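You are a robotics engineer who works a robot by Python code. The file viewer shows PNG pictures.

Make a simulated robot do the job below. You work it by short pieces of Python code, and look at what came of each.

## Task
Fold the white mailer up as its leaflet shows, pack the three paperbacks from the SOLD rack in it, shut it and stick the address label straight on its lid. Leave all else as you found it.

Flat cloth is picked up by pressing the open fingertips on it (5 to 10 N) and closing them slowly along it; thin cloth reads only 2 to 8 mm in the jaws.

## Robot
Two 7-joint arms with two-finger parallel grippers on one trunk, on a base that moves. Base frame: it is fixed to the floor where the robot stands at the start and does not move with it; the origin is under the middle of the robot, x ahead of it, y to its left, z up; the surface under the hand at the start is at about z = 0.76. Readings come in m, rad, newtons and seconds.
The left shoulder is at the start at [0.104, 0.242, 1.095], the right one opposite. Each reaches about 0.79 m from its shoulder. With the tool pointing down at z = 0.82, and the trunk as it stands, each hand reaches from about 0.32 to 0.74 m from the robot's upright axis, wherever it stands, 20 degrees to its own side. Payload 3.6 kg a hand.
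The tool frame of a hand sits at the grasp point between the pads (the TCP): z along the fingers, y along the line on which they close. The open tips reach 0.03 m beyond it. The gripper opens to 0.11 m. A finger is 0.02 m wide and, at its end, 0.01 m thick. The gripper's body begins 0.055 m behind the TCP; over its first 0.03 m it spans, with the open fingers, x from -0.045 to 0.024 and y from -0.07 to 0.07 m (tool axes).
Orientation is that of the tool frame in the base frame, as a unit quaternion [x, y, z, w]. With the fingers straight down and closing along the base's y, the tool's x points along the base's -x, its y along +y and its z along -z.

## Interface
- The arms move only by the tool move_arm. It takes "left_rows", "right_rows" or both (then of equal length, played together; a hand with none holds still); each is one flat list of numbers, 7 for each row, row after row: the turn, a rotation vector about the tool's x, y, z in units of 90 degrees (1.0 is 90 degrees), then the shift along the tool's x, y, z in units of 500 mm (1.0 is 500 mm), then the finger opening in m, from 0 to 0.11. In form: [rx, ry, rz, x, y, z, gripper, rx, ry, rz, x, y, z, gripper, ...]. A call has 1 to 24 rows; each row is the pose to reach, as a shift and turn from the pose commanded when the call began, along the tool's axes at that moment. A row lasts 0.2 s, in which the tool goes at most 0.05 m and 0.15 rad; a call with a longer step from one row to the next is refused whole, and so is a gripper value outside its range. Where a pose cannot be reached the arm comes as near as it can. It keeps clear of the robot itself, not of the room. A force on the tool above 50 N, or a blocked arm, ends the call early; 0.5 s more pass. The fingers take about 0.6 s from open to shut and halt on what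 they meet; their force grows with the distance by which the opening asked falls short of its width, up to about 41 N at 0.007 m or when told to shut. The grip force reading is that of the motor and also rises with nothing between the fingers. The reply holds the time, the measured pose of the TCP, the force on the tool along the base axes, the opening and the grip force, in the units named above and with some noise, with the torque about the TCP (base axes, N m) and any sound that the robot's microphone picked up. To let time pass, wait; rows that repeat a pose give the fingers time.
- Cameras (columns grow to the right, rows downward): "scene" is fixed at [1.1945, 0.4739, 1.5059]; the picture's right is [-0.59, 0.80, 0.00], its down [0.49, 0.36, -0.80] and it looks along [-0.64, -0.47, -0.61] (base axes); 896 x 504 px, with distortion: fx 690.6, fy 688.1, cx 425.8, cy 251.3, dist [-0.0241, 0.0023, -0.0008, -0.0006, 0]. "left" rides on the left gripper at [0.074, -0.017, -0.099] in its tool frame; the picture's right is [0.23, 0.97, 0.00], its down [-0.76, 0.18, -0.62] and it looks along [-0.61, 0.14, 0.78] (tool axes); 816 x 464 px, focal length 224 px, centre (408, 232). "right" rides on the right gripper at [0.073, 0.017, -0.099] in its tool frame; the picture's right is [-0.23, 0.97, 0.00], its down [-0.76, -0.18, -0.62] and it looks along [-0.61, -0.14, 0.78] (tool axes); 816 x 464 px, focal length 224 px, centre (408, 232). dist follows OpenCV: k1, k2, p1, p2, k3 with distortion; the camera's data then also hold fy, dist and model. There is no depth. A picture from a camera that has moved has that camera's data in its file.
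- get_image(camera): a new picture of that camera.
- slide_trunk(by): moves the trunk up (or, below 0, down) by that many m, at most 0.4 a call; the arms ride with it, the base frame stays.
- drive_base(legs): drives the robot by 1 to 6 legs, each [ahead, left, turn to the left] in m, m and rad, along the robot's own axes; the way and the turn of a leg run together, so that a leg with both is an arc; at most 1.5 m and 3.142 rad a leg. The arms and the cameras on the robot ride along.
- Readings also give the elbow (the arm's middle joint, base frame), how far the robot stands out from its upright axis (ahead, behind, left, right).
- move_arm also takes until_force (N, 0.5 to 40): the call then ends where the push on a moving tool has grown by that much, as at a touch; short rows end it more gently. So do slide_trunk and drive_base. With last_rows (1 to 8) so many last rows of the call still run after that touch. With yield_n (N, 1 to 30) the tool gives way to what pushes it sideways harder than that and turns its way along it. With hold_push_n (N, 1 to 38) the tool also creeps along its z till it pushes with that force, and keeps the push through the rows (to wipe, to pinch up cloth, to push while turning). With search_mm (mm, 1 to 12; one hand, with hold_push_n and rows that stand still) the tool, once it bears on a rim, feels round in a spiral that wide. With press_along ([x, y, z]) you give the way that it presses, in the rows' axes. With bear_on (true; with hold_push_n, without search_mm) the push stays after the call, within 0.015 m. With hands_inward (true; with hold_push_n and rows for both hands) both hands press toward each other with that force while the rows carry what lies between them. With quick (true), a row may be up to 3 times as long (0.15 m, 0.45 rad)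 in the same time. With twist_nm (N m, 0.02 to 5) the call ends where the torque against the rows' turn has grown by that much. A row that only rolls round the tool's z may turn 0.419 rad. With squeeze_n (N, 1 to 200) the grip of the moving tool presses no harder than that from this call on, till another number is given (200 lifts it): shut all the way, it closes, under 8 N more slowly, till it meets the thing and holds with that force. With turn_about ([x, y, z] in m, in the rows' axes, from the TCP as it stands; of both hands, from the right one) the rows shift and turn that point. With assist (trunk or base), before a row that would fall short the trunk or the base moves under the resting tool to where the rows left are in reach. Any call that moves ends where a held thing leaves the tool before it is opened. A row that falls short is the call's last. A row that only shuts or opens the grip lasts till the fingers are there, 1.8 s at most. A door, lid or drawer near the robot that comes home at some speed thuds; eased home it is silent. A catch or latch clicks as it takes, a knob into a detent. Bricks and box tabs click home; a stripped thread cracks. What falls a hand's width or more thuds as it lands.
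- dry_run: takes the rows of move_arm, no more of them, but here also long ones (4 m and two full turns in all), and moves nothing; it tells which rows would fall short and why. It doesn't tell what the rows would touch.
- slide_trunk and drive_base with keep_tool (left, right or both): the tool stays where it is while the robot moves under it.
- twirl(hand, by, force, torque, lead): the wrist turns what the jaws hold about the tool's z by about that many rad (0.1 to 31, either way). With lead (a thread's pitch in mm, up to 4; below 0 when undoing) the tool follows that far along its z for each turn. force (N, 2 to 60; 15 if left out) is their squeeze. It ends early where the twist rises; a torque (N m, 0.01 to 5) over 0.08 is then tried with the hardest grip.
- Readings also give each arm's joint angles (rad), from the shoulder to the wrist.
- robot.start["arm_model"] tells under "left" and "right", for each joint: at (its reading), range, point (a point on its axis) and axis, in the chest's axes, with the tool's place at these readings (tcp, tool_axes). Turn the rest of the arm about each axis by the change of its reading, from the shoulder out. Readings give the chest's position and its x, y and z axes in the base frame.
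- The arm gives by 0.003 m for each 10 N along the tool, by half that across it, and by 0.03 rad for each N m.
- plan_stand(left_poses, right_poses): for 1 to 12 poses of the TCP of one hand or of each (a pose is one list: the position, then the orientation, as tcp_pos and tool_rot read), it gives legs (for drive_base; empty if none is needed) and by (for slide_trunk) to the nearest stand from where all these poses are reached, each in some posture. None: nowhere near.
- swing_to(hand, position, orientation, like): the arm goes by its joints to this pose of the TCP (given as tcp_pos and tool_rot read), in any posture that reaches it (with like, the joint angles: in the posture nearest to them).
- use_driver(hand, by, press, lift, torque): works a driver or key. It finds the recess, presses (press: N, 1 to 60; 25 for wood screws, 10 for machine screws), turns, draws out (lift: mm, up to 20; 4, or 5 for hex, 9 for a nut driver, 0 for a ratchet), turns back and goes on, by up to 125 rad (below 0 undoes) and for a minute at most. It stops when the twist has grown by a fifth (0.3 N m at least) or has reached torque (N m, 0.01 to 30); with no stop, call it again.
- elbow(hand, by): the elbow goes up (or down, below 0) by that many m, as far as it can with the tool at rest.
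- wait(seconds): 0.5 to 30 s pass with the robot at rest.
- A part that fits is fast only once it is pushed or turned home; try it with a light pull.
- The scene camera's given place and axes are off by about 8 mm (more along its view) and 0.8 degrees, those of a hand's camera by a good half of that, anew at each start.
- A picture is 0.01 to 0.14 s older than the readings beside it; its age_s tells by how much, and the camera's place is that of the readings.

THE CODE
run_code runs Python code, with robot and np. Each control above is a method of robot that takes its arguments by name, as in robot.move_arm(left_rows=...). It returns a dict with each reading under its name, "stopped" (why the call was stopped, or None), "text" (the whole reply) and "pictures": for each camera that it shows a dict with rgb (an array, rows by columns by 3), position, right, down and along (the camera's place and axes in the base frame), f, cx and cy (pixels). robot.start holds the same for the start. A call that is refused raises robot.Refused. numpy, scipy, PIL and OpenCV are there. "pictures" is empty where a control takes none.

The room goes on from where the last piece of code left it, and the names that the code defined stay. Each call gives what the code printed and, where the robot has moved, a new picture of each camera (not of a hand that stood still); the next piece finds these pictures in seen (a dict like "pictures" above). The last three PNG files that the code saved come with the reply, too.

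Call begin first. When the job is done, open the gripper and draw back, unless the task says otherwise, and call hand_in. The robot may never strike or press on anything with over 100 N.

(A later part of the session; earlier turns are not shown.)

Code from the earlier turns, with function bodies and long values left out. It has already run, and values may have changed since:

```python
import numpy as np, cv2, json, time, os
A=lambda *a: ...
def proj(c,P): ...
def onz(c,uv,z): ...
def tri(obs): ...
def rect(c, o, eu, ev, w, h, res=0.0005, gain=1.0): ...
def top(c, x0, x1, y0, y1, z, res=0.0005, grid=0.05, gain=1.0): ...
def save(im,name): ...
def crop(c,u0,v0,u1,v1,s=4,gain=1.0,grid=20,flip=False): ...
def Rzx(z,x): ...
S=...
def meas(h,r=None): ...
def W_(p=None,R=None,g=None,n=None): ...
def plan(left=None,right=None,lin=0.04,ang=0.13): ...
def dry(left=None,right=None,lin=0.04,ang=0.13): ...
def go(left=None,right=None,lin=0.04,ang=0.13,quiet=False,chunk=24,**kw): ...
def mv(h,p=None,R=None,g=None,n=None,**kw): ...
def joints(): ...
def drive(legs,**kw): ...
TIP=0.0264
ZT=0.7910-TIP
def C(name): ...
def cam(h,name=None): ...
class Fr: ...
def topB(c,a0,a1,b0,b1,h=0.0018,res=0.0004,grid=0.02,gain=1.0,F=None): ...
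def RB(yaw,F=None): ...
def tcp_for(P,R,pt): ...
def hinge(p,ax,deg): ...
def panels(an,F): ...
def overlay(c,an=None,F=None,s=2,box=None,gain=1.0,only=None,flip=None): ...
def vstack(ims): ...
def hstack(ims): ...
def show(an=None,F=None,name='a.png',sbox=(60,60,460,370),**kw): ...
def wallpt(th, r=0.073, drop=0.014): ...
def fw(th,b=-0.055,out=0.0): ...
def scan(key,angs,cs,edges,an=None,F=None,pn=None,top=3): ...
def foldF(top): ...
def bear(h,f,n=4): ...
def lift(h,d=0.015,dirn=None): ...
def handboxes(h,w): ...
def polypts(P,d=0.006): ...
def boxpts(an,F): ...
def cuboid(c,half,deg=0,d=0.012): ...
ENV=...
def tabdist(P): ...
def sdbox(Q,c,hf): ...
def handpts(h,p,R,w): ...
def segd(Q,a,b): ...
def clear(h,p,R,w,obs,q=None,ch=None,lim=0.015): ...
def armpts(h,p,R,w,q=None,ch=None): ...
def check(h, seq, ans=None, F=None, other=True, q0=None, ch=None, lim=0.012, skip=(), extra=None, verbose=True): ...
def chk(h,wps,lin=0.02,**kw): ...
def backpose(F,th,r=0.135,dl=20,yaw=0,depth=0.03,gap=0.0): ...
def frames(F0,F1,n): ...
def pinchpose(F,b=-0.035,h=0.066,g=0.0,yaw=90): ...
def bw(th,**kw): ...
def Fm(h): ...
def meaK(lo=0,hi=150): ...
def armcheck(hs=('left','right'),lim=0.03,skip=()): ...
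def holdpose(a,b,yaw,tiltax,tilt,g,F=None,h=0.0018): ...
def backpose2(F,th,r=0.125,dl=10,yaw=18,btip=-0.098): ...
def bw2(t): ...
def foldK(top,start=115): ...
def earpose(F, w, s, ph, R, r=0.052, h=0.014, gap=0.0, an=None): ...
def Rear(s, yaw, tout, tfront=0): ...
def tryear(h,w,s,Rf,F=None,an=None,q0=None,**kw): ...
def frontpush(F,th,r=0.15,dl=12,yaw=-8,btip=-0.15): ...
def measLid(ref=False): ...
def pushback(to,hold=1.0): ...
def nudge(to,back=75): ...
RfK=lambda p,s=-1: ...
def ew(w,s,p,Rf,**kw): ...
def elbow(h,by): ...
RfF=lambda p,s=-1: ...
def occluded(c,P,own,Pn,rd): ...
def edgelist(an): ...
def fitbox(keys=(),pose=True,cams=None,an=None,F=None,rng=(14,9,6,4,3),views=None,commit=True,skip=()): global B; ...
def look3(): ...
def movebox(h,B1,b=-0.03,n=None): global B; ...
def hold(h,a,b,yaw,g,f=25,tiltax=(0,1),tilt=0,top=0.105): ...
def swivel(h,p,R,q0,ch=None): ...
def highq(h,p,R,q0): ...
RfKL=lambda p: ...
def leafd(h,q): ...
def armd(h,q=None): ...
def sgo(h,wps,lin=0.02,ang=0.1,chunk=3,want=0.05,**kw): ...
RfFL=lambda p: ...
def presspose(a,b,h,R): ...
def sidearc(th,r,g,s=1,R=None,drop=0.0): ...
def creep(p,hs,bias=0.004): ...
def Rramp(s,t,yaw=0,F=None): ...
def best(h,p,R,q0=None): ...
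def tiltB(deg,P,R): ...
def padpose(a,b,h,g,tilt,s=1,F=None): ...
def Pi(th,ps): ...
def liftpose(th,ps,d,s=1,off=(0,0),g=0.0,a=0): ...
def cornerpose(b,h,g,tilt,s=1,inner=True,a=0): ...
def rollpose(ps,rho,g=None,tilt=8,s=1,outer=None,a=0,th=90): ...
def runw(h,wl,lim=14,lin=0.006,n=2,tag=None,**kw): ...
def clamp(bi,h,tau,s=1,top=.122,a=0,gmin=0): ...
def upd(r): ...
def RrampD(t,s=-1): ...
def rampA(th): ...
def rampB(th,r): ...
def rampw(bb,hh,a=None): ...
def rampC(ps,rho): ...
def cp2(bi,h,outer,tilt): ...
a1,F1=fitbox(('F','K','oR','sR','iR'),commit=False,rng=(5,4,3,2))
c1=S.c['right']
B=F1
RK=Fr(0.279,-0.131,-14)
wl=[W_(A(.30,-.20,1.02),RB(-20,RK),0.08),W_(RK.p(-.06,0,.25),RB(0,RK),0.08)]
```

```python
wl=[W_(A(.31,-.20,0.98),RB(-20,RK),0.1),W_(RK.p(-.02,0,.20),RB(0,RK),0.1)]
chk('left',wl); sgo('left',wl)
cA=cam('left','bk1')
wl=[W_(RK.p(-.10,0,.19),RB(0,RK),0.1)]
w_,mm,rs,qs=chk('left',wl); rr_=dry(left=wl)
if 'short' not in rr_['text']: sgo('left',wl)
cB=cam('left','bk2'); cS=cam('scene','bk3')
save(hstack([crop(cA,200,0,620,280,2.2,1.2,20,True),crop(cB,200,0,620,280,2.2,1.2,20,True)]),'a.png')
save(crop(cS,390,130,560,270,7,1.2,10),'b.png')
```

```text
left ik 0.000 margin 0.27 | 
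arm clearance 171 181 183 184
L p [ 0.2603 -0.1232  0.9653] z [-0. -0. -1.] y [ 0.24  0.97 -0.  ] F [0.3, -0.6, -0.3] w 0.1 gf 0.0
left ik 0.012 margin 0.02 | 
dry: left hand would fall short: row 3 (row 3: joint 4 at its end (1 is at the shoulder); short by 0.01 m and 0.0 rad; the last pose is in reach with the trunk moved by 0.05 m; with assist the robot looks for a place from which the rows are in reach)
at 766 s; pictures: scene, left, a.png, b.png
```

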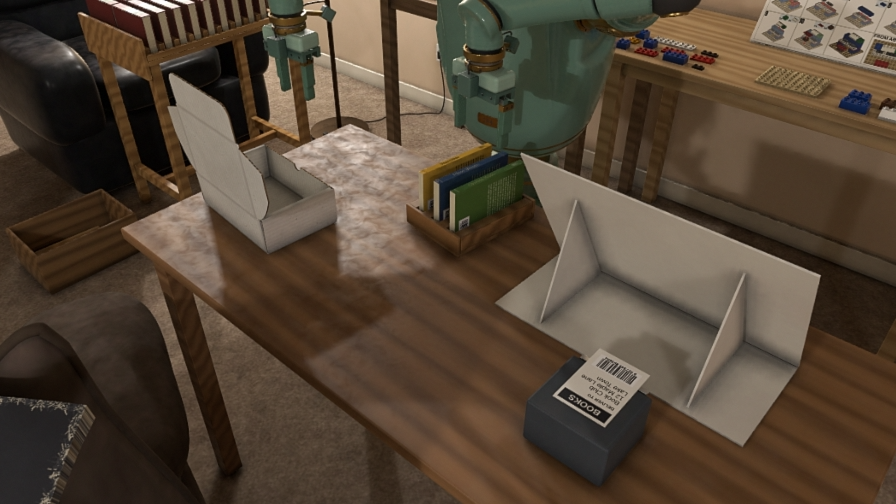

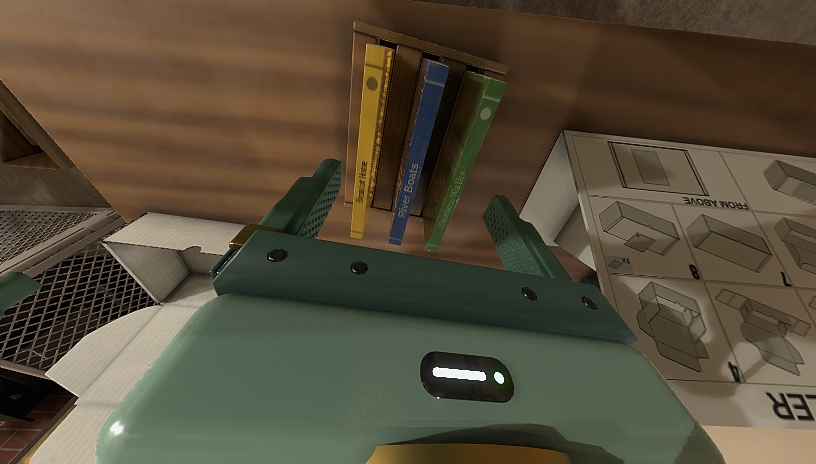

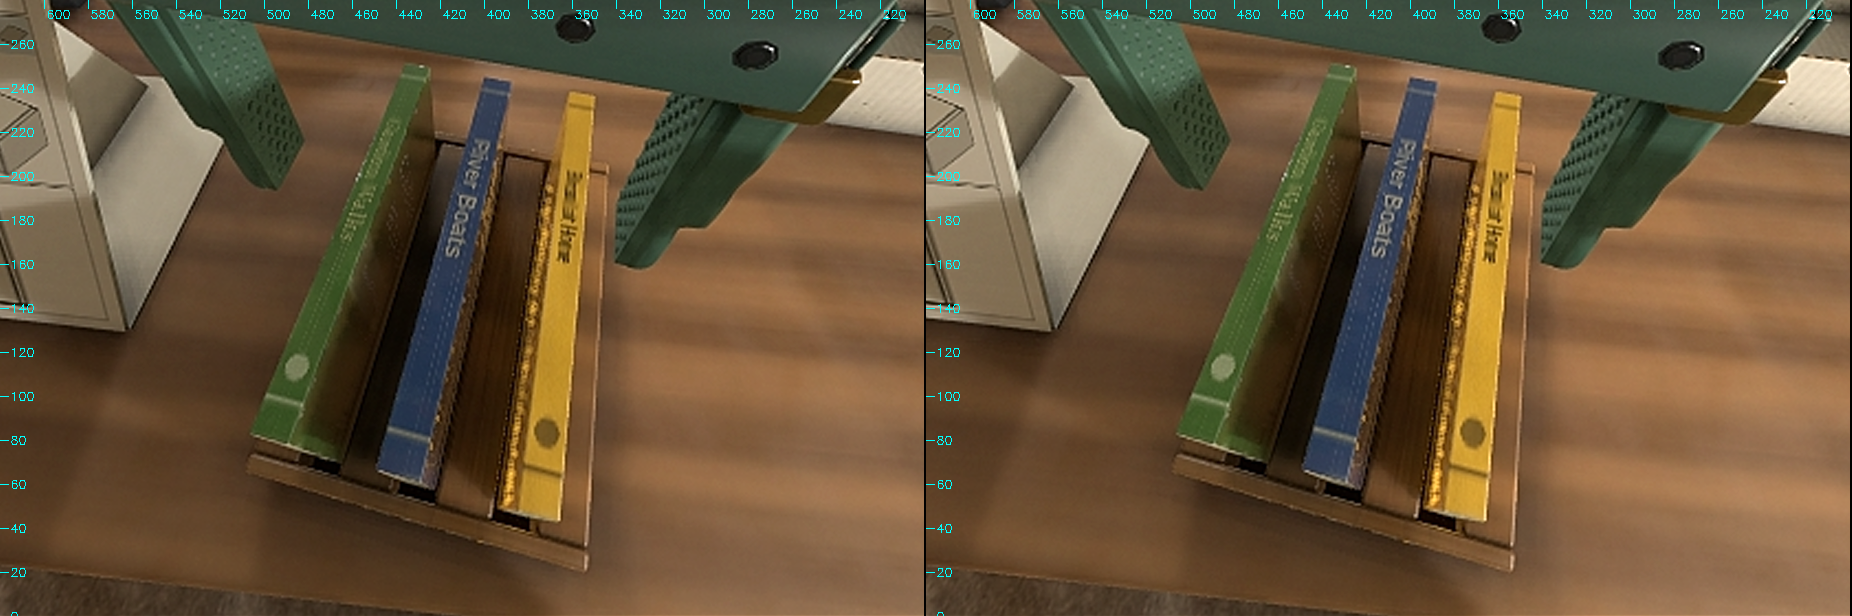

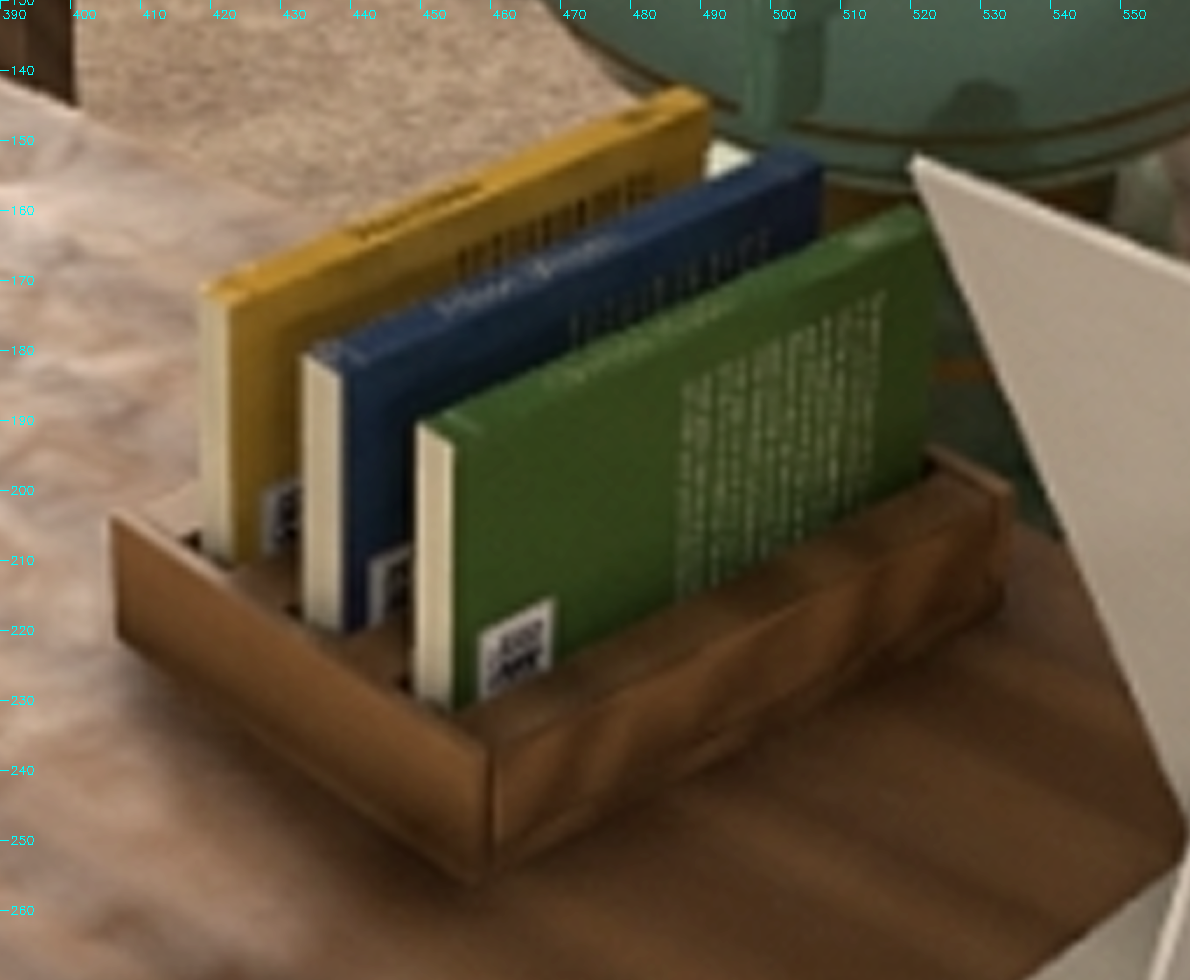

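```python
obs={'Y fl':((361.4,237.7),(422.9,173.3)),'Y fr':((349.5,236.8),(418.7,171.1)),'Y nl':((380.5,45.5),(491.6,144.3)),'Y nr':((365.5,42.7),(487.6,142.3)),
'B fl':((400,244.5),(439.1,183.1)),'B fr':((387.7,242.7),(433.4,180.6)),'B nl':((448.6,65.9),(507.7,153.6)),'B nr':((428.6,61.4),(502.3,150.9)),
'G fl':((435.9,250.5),(455,192.4)),'G fr':((424.1,249.1),(449.6,190)),'G nr':((484.5,76.8),(519,159.1))}
for k,(u1,u2) in obs.items():
    P,e=tri([(cA,u1),(cS,u2)]); print(k,P.round(4),(RK.inv(P)*1000).round(1),e)
print(RK.o)
save(crop(cA,550,110,816,440,4,1.3,0,True),'a.png')
```

```text
Y fl [ 0.3488 -0.186   0.8797] [ 81.1 -36.5 115.1] [array([-1.9,  1.2]), array([1.1, 0.8])]
Y fr [ 0.3467 -0.1982  0.8797] [ 82.  -48.8 115.1] [array([-1.1,  0.7]), array([0.7, 0.5])]
Y nl [ 0.1825 -0.1483  0.8795] [-89.5 -40.2 114.9] [array([-1.4,  1. ]), array([0.5, 0.1])]
Y nr [ 0.1811 -0.1581  0.8801] [-88.5 -50.  115.5] [array([-1.7,  1.2]), array([0.7, 0.1])]
B fl [ 0.359  -0.1426  0.88  ] [ 80.4   8.1 115.4] [array([-1.7,  1. ]), array([1.1, 0.6])]
B fr [ 0.3569 -0.1567  0.8791] [ 81.8  -6.1 114.5] [array([-1.6,  1. ]), array([1.1, 0.6])]
B nl [ 0.1945 -0.1034  0.8793] [-88.7   6.3 114.7] [array([-2.9,  2.2]), array([ 1.2, -0.1])]
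B nr [ 0.1918 -0.1172  0.8793] [-88.   -7.7 114.7] [array([-2.7,  2. ]), array([1.1, 0. ])]
G fl [ 0.3683 -0.1012  0.8807] [ 79.5  50.5 116.1] [array([-2. ,  1.1]), array([1.5, 0.5])]
G fr [ 0.3665 -0.1146  0.8799] [ 80.9  37.1 115.3] [array([-1.6,  0.9]), array([1.2, 0.5])]
G nr [ 0.2004 -0.0765  0.879 ] [-89.4  33.9 114.4] [array([-1.5,  1.1]), array([ 0.6, -0.1])]
[ 0.279  -0.131   0.7646]
at 766 s; pictures: a.png
```

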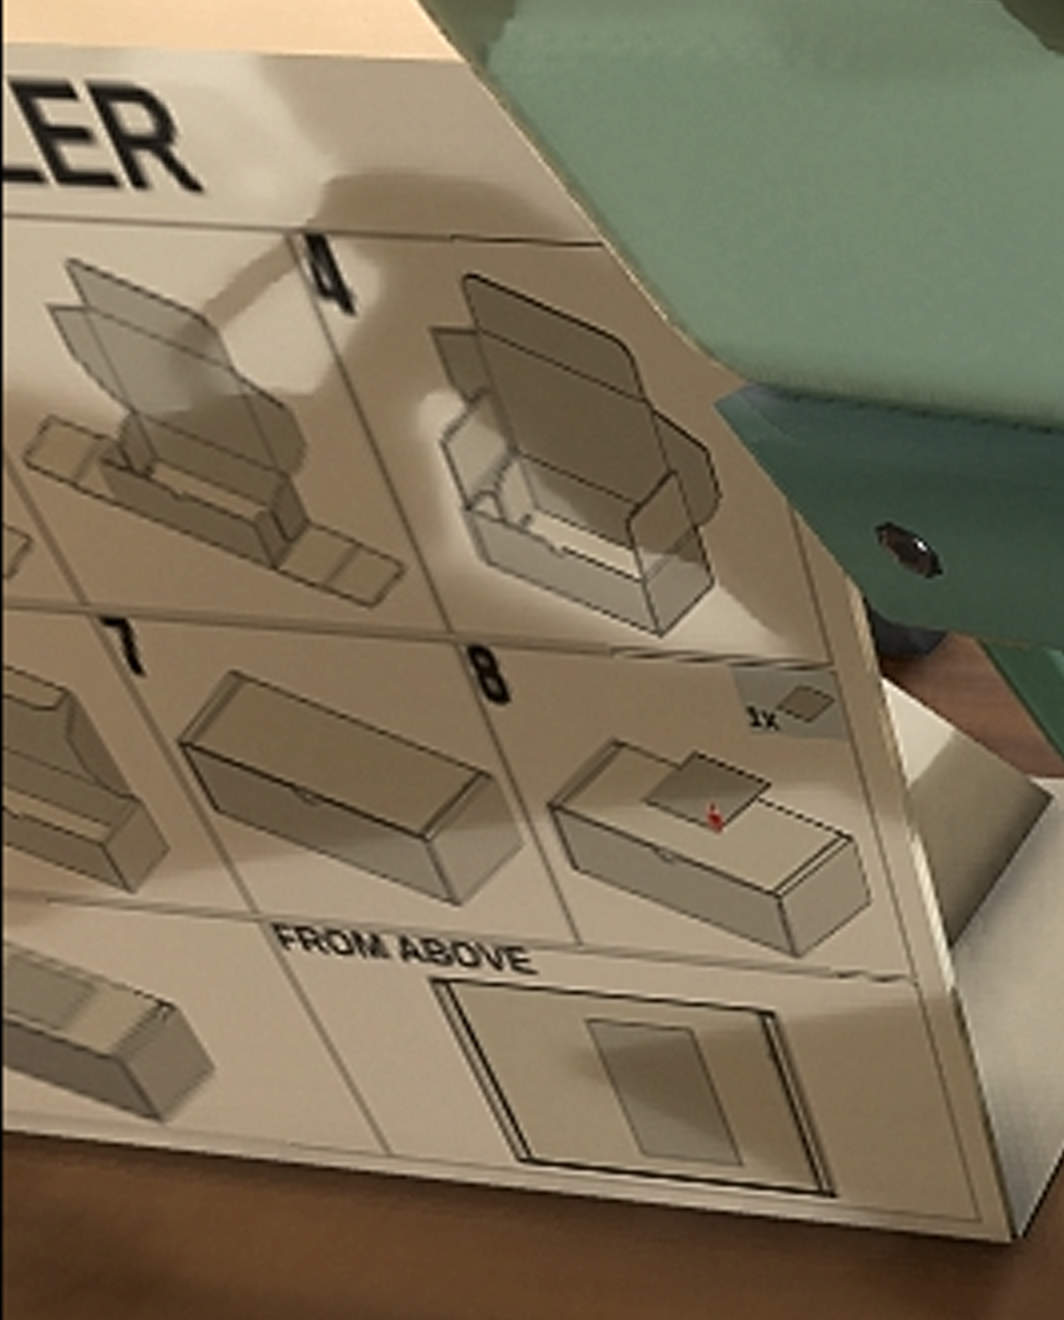

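```python
RK=Fr(0.279,-0.131,-13.3)
wl=[W_(A(.28,-.02,1.0),RB(10,RK),0.08),W_(A(.27,.14,1.0),RB(25,RK),0.08)]
w_,mm,rs,qs=chk('left',wl); rr_=dry(left=wl)
assert 'short' not in rr_['text'] and not rs
sgo('left',wl)
bY=-0.044
wr=[W_(A(.30,-.36,.96),RB(0,RK),0.06),W_(RK.p(-.06,bY-.02,.19),RB(0,RK),0.06)]
w_,mm,rs,qs=chk('right',wr); rr_=dry(right=wr)
if 'short' not in rr_['text'] and not rs: sgo('right',wr)
cR=cam('right','bk4'); cL=cam('left','bk5')
save(crop(cR,250,0,620,280,3,1.2,20,True),'a.png'); joints()
```

```text
left ik 0.000 margin 0.26 | 
dry: every row is in reach
arm clearance 173 160 155 158 165
L p [0.2709 0.1408 0.9995] z [-0. -0. -1.] y [-0.2   0.98 -0.  ] F [-0.5, 0.6, -0.4] w 0.0802 gf 0.0
right ik 0.000 margin 0.30 | 
dry: every row is in reach
arm clearance 282 275 248 228 215 206 204
R p [ 0.2055 -0.1779  0.9555] z [ 0. -0. -1.] y [ 0.23  0.97 -0.  ] F [1.1, -0.5, 1.1] w 0.0598 gf 0.1
left [2.616, 1.531, -2.161, 2.108, 2.498, -2.192, 1.634] elbow [0.0284, 0.2909, 1.1313]
right [1.827, -0.087, -1.51, 1.794, 2.278, -1.986, 2.698] elbow [0.2456, -0.4644, 1.1295]
base [-0.144, -0.246, -0.069] chest [-0.0664, -0.2559, 1.1197] travel [-0.233, 0.53] out [0.465, 0.302, 0.618, 0.3]
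at 778 s; pictures: scene, right, left, a.png
```

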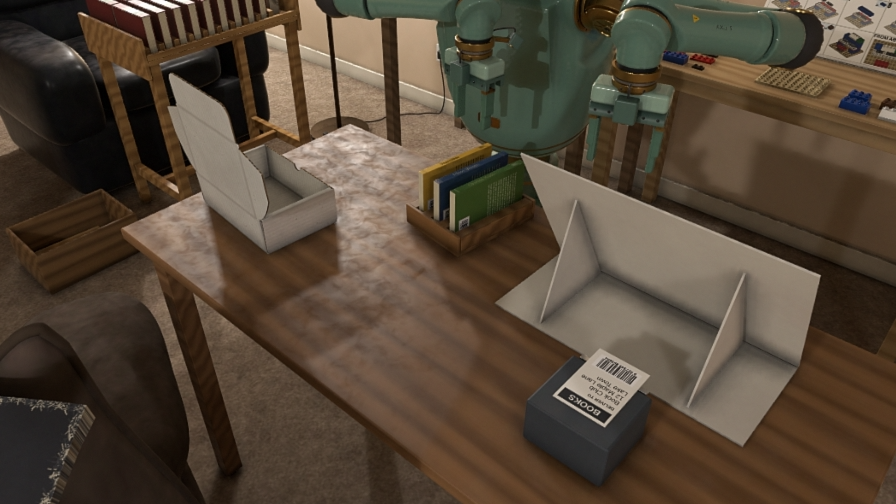

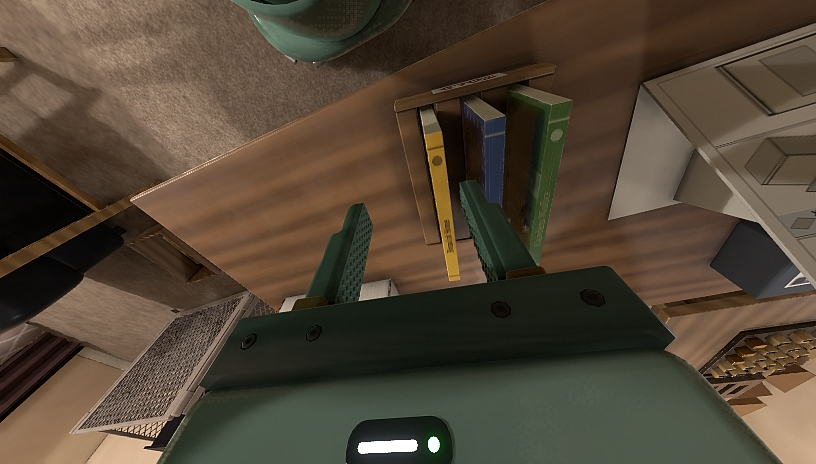

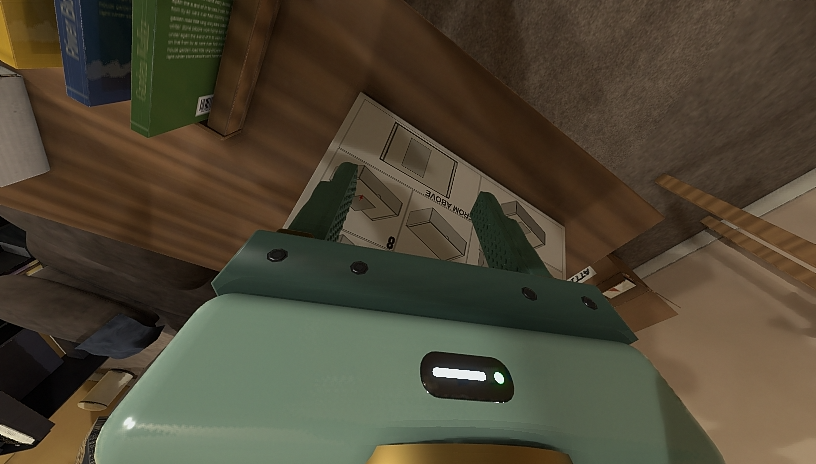

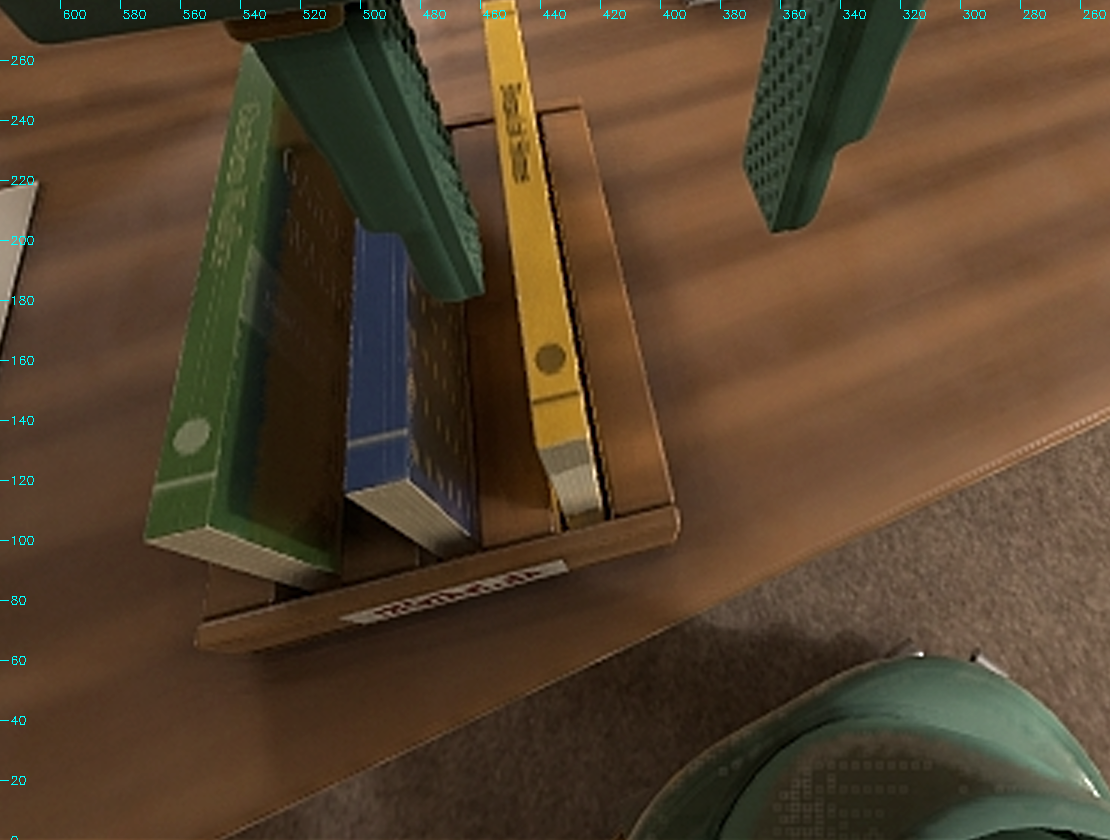

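```python
P=onz(cR,(396,100),ZT); P2=onz(cR,(553,62),ZT); print(RK.inv(P),RK.inv(P2))
ims=[rect(cR,RK.p(a_,.085,.045),RK.v(0,-1),A(0,0,-1),.17,.05,0.0002,1.3) for a_ in (-.098,-.102)]
ims.append(crop(cL,540,230,700,350,5,1.3,0,True))
save(vstack(ims),'a.png')
for k,uv in (('Y nl',(441,130.5)),('Y nr',(425,133.5)),('Y fl',(459.5,279.5)),('Y fr',(449.5,280.5)),('B nl',(505,116)),('B nr',(483,121)),('G nl',(572,100)),('G nr',(551,105))):
    print(k,(RK.inv(onz(cR,uv,ZT+.115))*1000).round(1))
print((RK.inv(tri([(cR,(436.7,160.5)),(cA,(371.6,83.3))])[0])*1000).round(1),(RK.inv(tri([(cR,(556.3,134.5)),(cA,(485,113.3))])[0])*1000).round(1))
save(top(cR,.15,.40,-.24,-.02,ZT+.115,0.0003,0.02),'b.png')
```

```text
[-0.0998 -0.0734  0.    ] [-0.0959  0.0921  0.    ]
Y nl [-89.  -37.3 115. ]
Y nr [-89.6 -49.  115. ]
Y fl [ 82.9 -39.  115. ]
Y fr [ 82.  -50.9 115. ]
B nl [-88.3   7.7 115. ]
B nr [-88.5  -7.4 115. ]
G nl [-88.1  51.2 115. ]
G nr [-88.2  37.9 115. ]
[-68.  -42.6 114.5] [-68.3  44.3 117.4]
at 778 s; pictures: a.png, b.png
```

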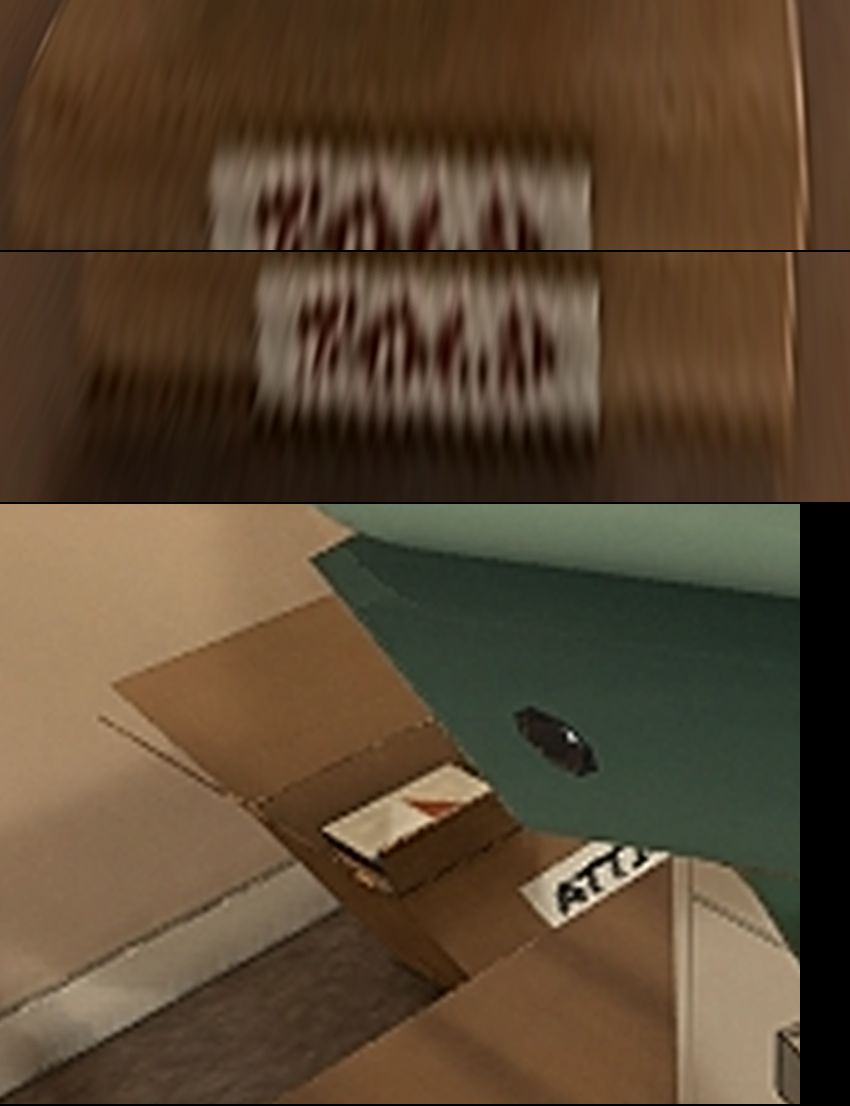

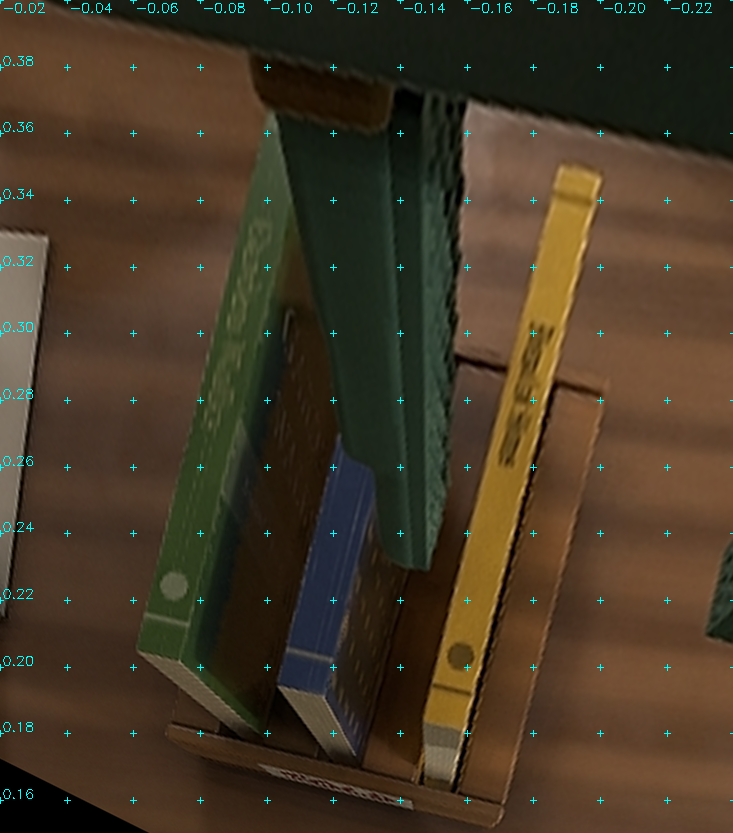

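```python
RK=Fr(0.279,-0.131,-13.7); DG=0.022
def pickbook(bb,ac_=-0.0035,top=.115):
    R=RB(0,RK)
    wr=[W_(RK.p(ac_,bb,top+.025+TIP),R,0.030),W_(n=2)]
    sgo('right',wr); print((RK.inv(meas('right')[0])*1000).round(1))
    c_=cam('right'); im=topB(c_,-.1,.06,bb-.035,bb+.035,top,0.0003,0.01,F=RK)
    go(right=[W_(RK.p(ac_,bb,top-DG+TIP))],lin=0.006,until_force=4)
    if S.bad: return im
    print((RK.inv(meas('right')[0])*1000).round(1))
    go(right=[W_(None,None,0.0,1),W_(n=6)],squeeze_n=22); print(Fm('right'))
    return im
im=pickbook(-0.0441); save(im,'a.png')
```

```text
arm clearance 187 181
R p [ 0.2646 -0.1721  0.9325] z [ 0.  0. -1.] y [0.23 0.97 0.  ] F [0.0, 0.7, -0.2] w 0.0298 gf 0.1
[ -4.3 -43.3 167.9]
R p [ 0.2647 -0.1725  0.884 ] z [-0. -0. -1.] y [ 0.23  0.97 -0.  ] F [-0.5, 0.0, -0.7] w 0.0298 gf 0.1
[ -4.1 -43.7 119.4]
R p [ 0.2654 -0.1726  0.8856] z [-0. -0. -1.] y [ 0.24  0.97 -0.  ] F [-0.7, 0.7, 0.9] w 0.0126 gf 21.3
[-0.7 -0.2  1. ]
at 784 s; pictures: scene, right, a.png
```

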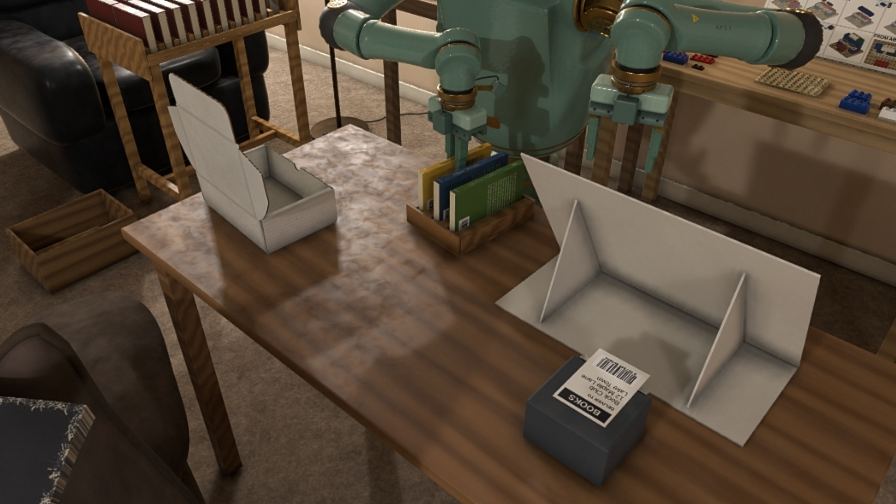

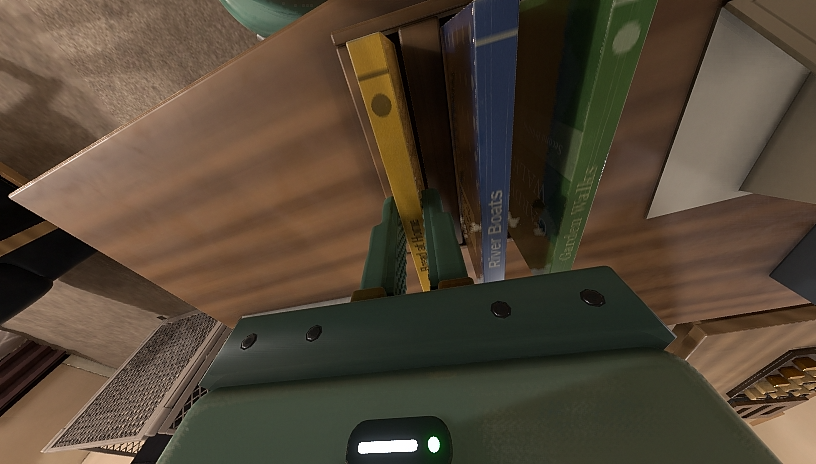

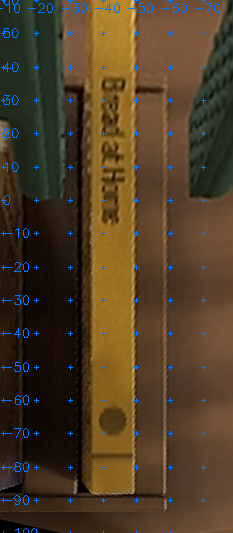

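```python
S.bk=dict(t=S.r['right_grip_width'],zs=meas('right')[0][2]-ZT-.115)
go(right=[W_(S.cmd['right'][0]+A(0,0,.02)),W_(n=2)],lin=0.005,quiet=True); print(Fm('right'))
assert abs(Fm('right')[2])<4
go(right=[W_(S.cmd['right'][0]+A(0,0,.075)),W_(n=2)],lin=0.012); print(Fm('right'),S.bk)
def Rbook(tau):
    t=np.radians(tau); return Rzx(B.v(np.cos(t),0)-A(0,0,np.sin(t)),B.v(0,-1))
def bookpts(p,R):
    k=S.bk; return cuboid(A(0,0,k['zs']+.055),A(.085,k['t']/2,.055),0,0.006)@R.T+p
def footpose(al,aF,hF,bb=0):
    k=S.bk; R=Rbook(al); return W_(tcp_for(B.p(aF,bb,hF),R,A(0,k['t']/2,k['zs']+.110)),R,0.0)
def chkbook(wps,lin=0.015,skipenv=('books',)):
    from scipy.spatial import cKDTree
    seq=plan(right=wps,lin=lin)['right']; obs={k:v for k,v in ENV.items() if k not in skipenv}; obs.update(boxpts(S.an,B)); k=S.bk; out={}
    for i,(p,R,g) in enumerate(seq):
        for n,P in obs.items():
            d=sdbox((P-p)@R,A(0,0,k['zs']+.055),A(.085,k['t']/2,.055)).min()
            if d<0.02 and d<out.get(n,(9,))[0]: out[n]=(d,i)
    print('book:',', '.join('%s %.0f@%d'%(n,d*1000,i) for n,(d,i) in sorted(out.items(),key=lambda t:t[1][0])),'of',len(seq))
ENV['books']=RK.o+cuboid(A(-.0035,.022,.06),A(.086,.03,.055))@RK.R.T
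w1=[W_(A(.30,-.30,.985),RB(30),0.0),W_(B.p(-.13,0,.225),RB(90),0.0),footpose(75,-.03,.10),footpose(65,.01,.085),footpose(55,.04,.045)]
w2=[footpose(48,.058,.015),footpose(42,.063,.008),footpose(38.5,.064,.005)]
chk('right',w1+w2); chkbook(w1+w2,skipenv=()); dry(right=w1+w2)
```

```text
[-0.1 -0.1 -1.3]
R p [ 0.2643 -0.1712  0.9804] z [-0.  0. -1.] y [ 0.24  0.97 -0.  ] F [-0.6, 0.2, -1.6] w 0.0126 gf 20.7
[-0.1 -0.  -1.1] {'t': 0.0126, 'zs': np.float64(0.0059999999999999915)}
right ik 0.000 margin 0.36 | 
book: base 5@37, K 5@37 of 38
dry: every row is in reach
at 787 s; pictures: scene, right
```

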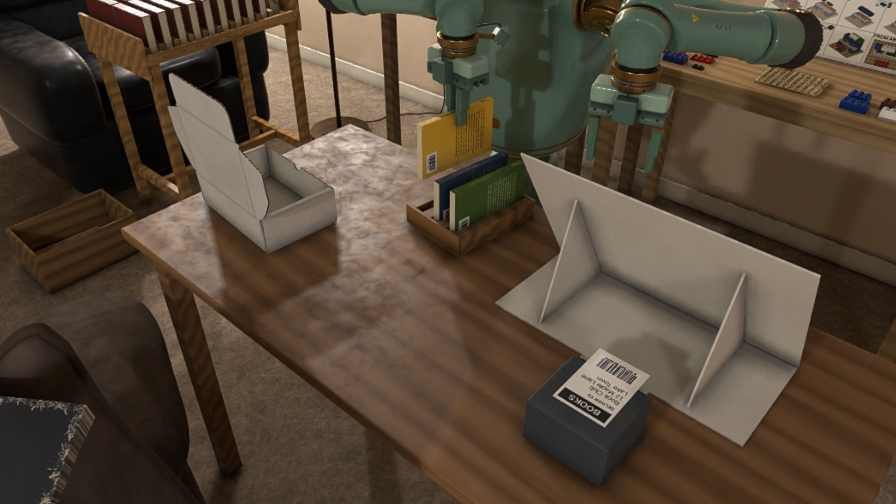

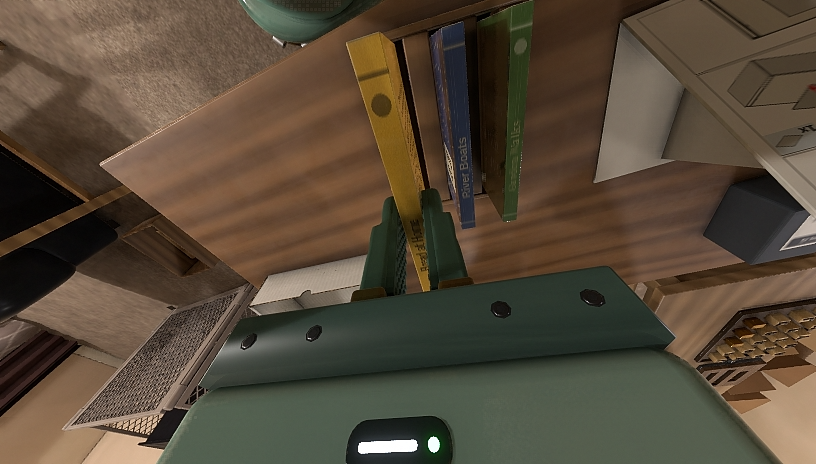

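```python
sgo('right',w1,lin=0.025,chunk=6)
S.c={k:cam(k) for k in ('scene','right')}; S.crd=S.r
def bookov(c,box,s,flip):
    im=overlay(c,None,None,s,box,1.1); p,R=meas('right'); k=S.bk
    V=np.array([[i*.085,j*k['t']/2,k['zs']+l*.11] for i in(-1,1) for j in(-1,1) for l in(0,1)])@R.T+p
    for i in range(8):
        for j in range(i):
            if bin(i^j).count('1')==1:
                uv=proj(c,V[[i,j]]); xy=(A(box[2],box[3])-uv)*s if flip else (uv-A(box[0],box[1]))*s
                if not np.isnan(xy).any(): cv2.polylines(im,[np.round(xy*16).astype(np.int32)],False,(0,255,255),1,cv2.LINE_AA,4)
    return im
def show2(): save(hstack([bookov(S.c['right'],(150,0,750,320),1.8,True),bookov(S.c['scene'],(150,40,420,280),2.6,False)]),'a.png')
show2()
```

```text
arm clearance 273 268 263 180 156
R p [ 0.4646 -0.4641  0.9103] z [ 0.57 -0.11 -0.82] y [-0.8   0.15 -0.58] F [0.2, 0.1, -2.1] w 0.0126 gf 21.3
at 795 s; pictures: scene, right, a.png
```

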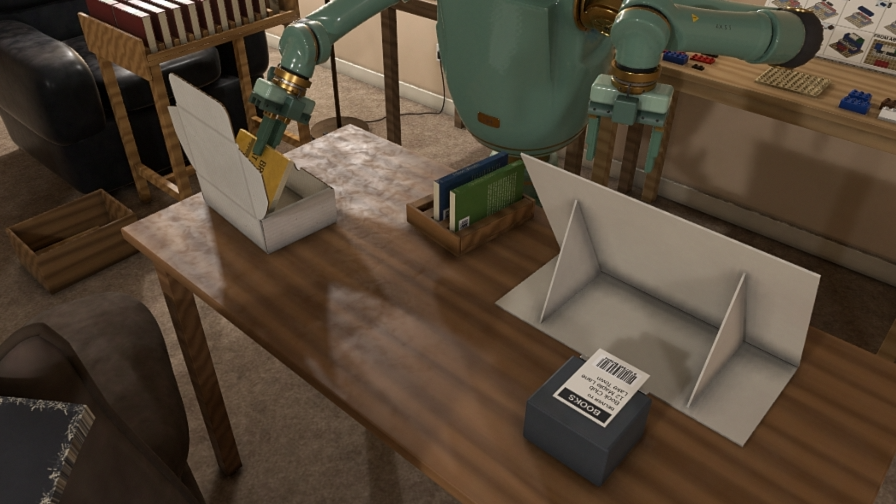

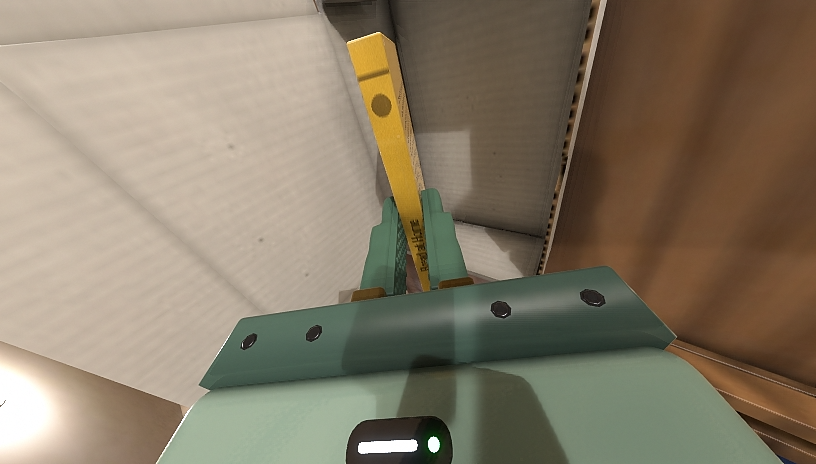

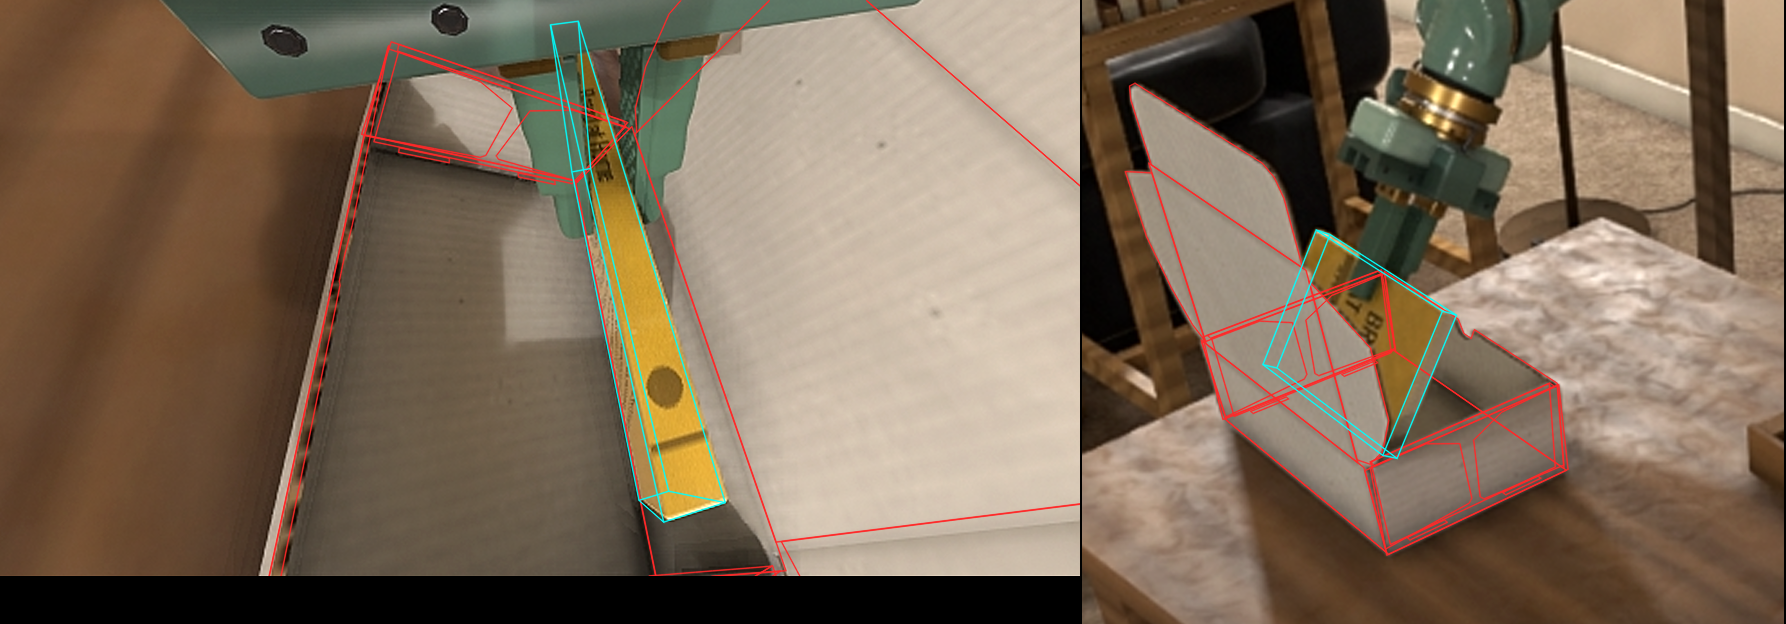

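```python
def padramp(al,tau,g,ov,aF,hF,bb=0):
    t=np.radians(al); R=Rbook(tau)
    return W_(tcp_for(B.p(aF-.110*np.cos(t),bb,hF+.110*np.sin(t)),R,A(0,g/2,TIP-ov)),R,g)
def flatbook(al,aF,hF,t):
    R=Rbook(al); return cuboid(A(0,-t/2,-.055),A(.085,t/2,.055),0,0.004)@R.T+B.p(aF,0,hF)
def rampplan(spec,aF,hF,stack=None):
    wl=[]; q=None
    for al,tau,g,ov in spec:
        w=padramp(al,tau,g,ov,aF,hF); wl.append(w); ex={'book':flatbook(al,aF,hF,S.bk['t'])}
        if stack is not None: ex['stack']=stack
        print((al,tau,g,ov),end=' '); q=check('right',[(w['p'],w['R'],g)],extra=ex,q0=q,skip=(('tip+','book'),('fin+','book'),'table'))[3][0]
    return wl
w2=[footpose(48,.058,.015),footpose(42,.063,.008),footpose(36,.065,.006)]
chk('right',w2); chkbook(w2)
spec=[(36,36,.035,.02),(34,42,.05,.018),(29,50,.06,.016),(23,59,.066,.014),(17,67,.07,.012),(11,74,.072,.011),(6,79,.072,.007)]
wl=rampplan(spec,.066,.0018)
```

```text
right ik 0.000 margin 0.70 | 
book: K 5@5, base 5@5 of 6
(36, 36, 0.035, 0.02) right ik 0.000 margin 0.72 | fin+/F 9@0
(34, 42, 0.05, 0.018) right ik 0.000 margin 0.75 | fin+/F 11@0
(29, 50, 0.06, 0.016) right ik 0.000 margin 0.82 | fin+/F 8@0
(23, 59, 0.066, 0.014) right ik 0.000 margin 0.88 | fin+/F 5@0
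(17, 67, 0.07, 0.012) right ik 0.000 margin 0.85 | fin+/F 3@0
(11, 74, 0.072, 0.011) right ik 0.000 margin 0.81 | fin+/F 4@0, tip+/base 9@0, tip-/book 10@0, rail/F 11@0
(6, 79, 0.072, 0.007) right ik 0.000 margin 0.78 | tip-/book 2@0, tip+/base 4@0, fin+/F 6@0, rail/F 8@0
at 795 s; pictures: none, as the robot has not moved
```

```python
def setdown(al0,hF,aF=.065):
    go(right=[footpose(al0+12,aF-.007,hF+.013),footpose(al0+6,aF-.002,hF+.007),footpose(al0,aF,hF+.004),W_(n=2)],lin=0.01,ang=0.06,quiet=True); f0=Fm('right'); print(f0)
    for i in range(8):
        go(right=[W_(S.cmd['right'][0]-A(0,0,.0012)),W_(n=2)],quiet=True); f=Fm('right'); p,R=meas('right'); k=S.bk
        q=B.inv(p+R@A(0,k['t']/2,k['zs']+.110)); print('  foot',(q*1000).round(1),f)
        if f[2]-f0[2]>1.0: break
    return q
q=setdown(36,.0018)
aF=q[0]; hF=.0018
spec=[(36,36,.03,.02),(34,42,.05,.018),(29,51,.06,.016),(23,61,.066,.014),(17,70,.07,.012),(11,77,.072,.011)]
wl=[padramp(*s_,aF,hF) for s_ in spec]
runw('right',wl[:3],lim=6,lin=0.005,ang=0.05,squeeze_n=200)
S.c={k:cam(k) for k in ('scene','right')}; save(hstack([crop(S.c['right'],150,0,750,320,1.8,1.1,0,True),crop(S.c['scene'],150,40,420,280,2.6,1.1,0)]),'a.png')
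```

```text
[ 0.2  0.2 -1.6]
  foot [65.2 -0.5  6.1] [-0.1  0.2 -1.4]
  foot [65.2  0.4  3.9] [ 0.4 -0.2 -1.4]
  foot [65.5 -0.3  4. ] [-0.1  0.3 -1.8]
  foot [64.2  0.6  2.6] [-0.   0.2 -1.3]
  foot [65.6 -0.5  0.8] [ 0.2  0.6 -1.2]
  foot [65.8  0.8  0.6] [ 0.2  0.4 -1.4]
  foot [64.5  0.3 -1. ] [ 0.3  0.2 -2.1]
  foot [65.3  2.  -1.9] [ 0.   0.2 -0.9]
0 [0.0091 0.0006 0.0809] [-0.0085  0.0006  0.0568] [-0.3 -0.3 -0.2] [-0.3  0.2 -0.2] gf 0.2 0.115 0
1 [0.0196 0.0005 0.0899] [-0.0136  0.0006  0.0527] [-0.5  0.  -0.5] [-0.1  0.3  0.2] gf 0.8 0.122 0
2 [0.026  0.0002 0.0834] [-0.0206  0.0003  0.0453] [-0.6  0.  -0.8] [-0.6  0.3  0.2] gf 0.5 0.128 0
at 806 s; pictures: scene, right, a.png
```

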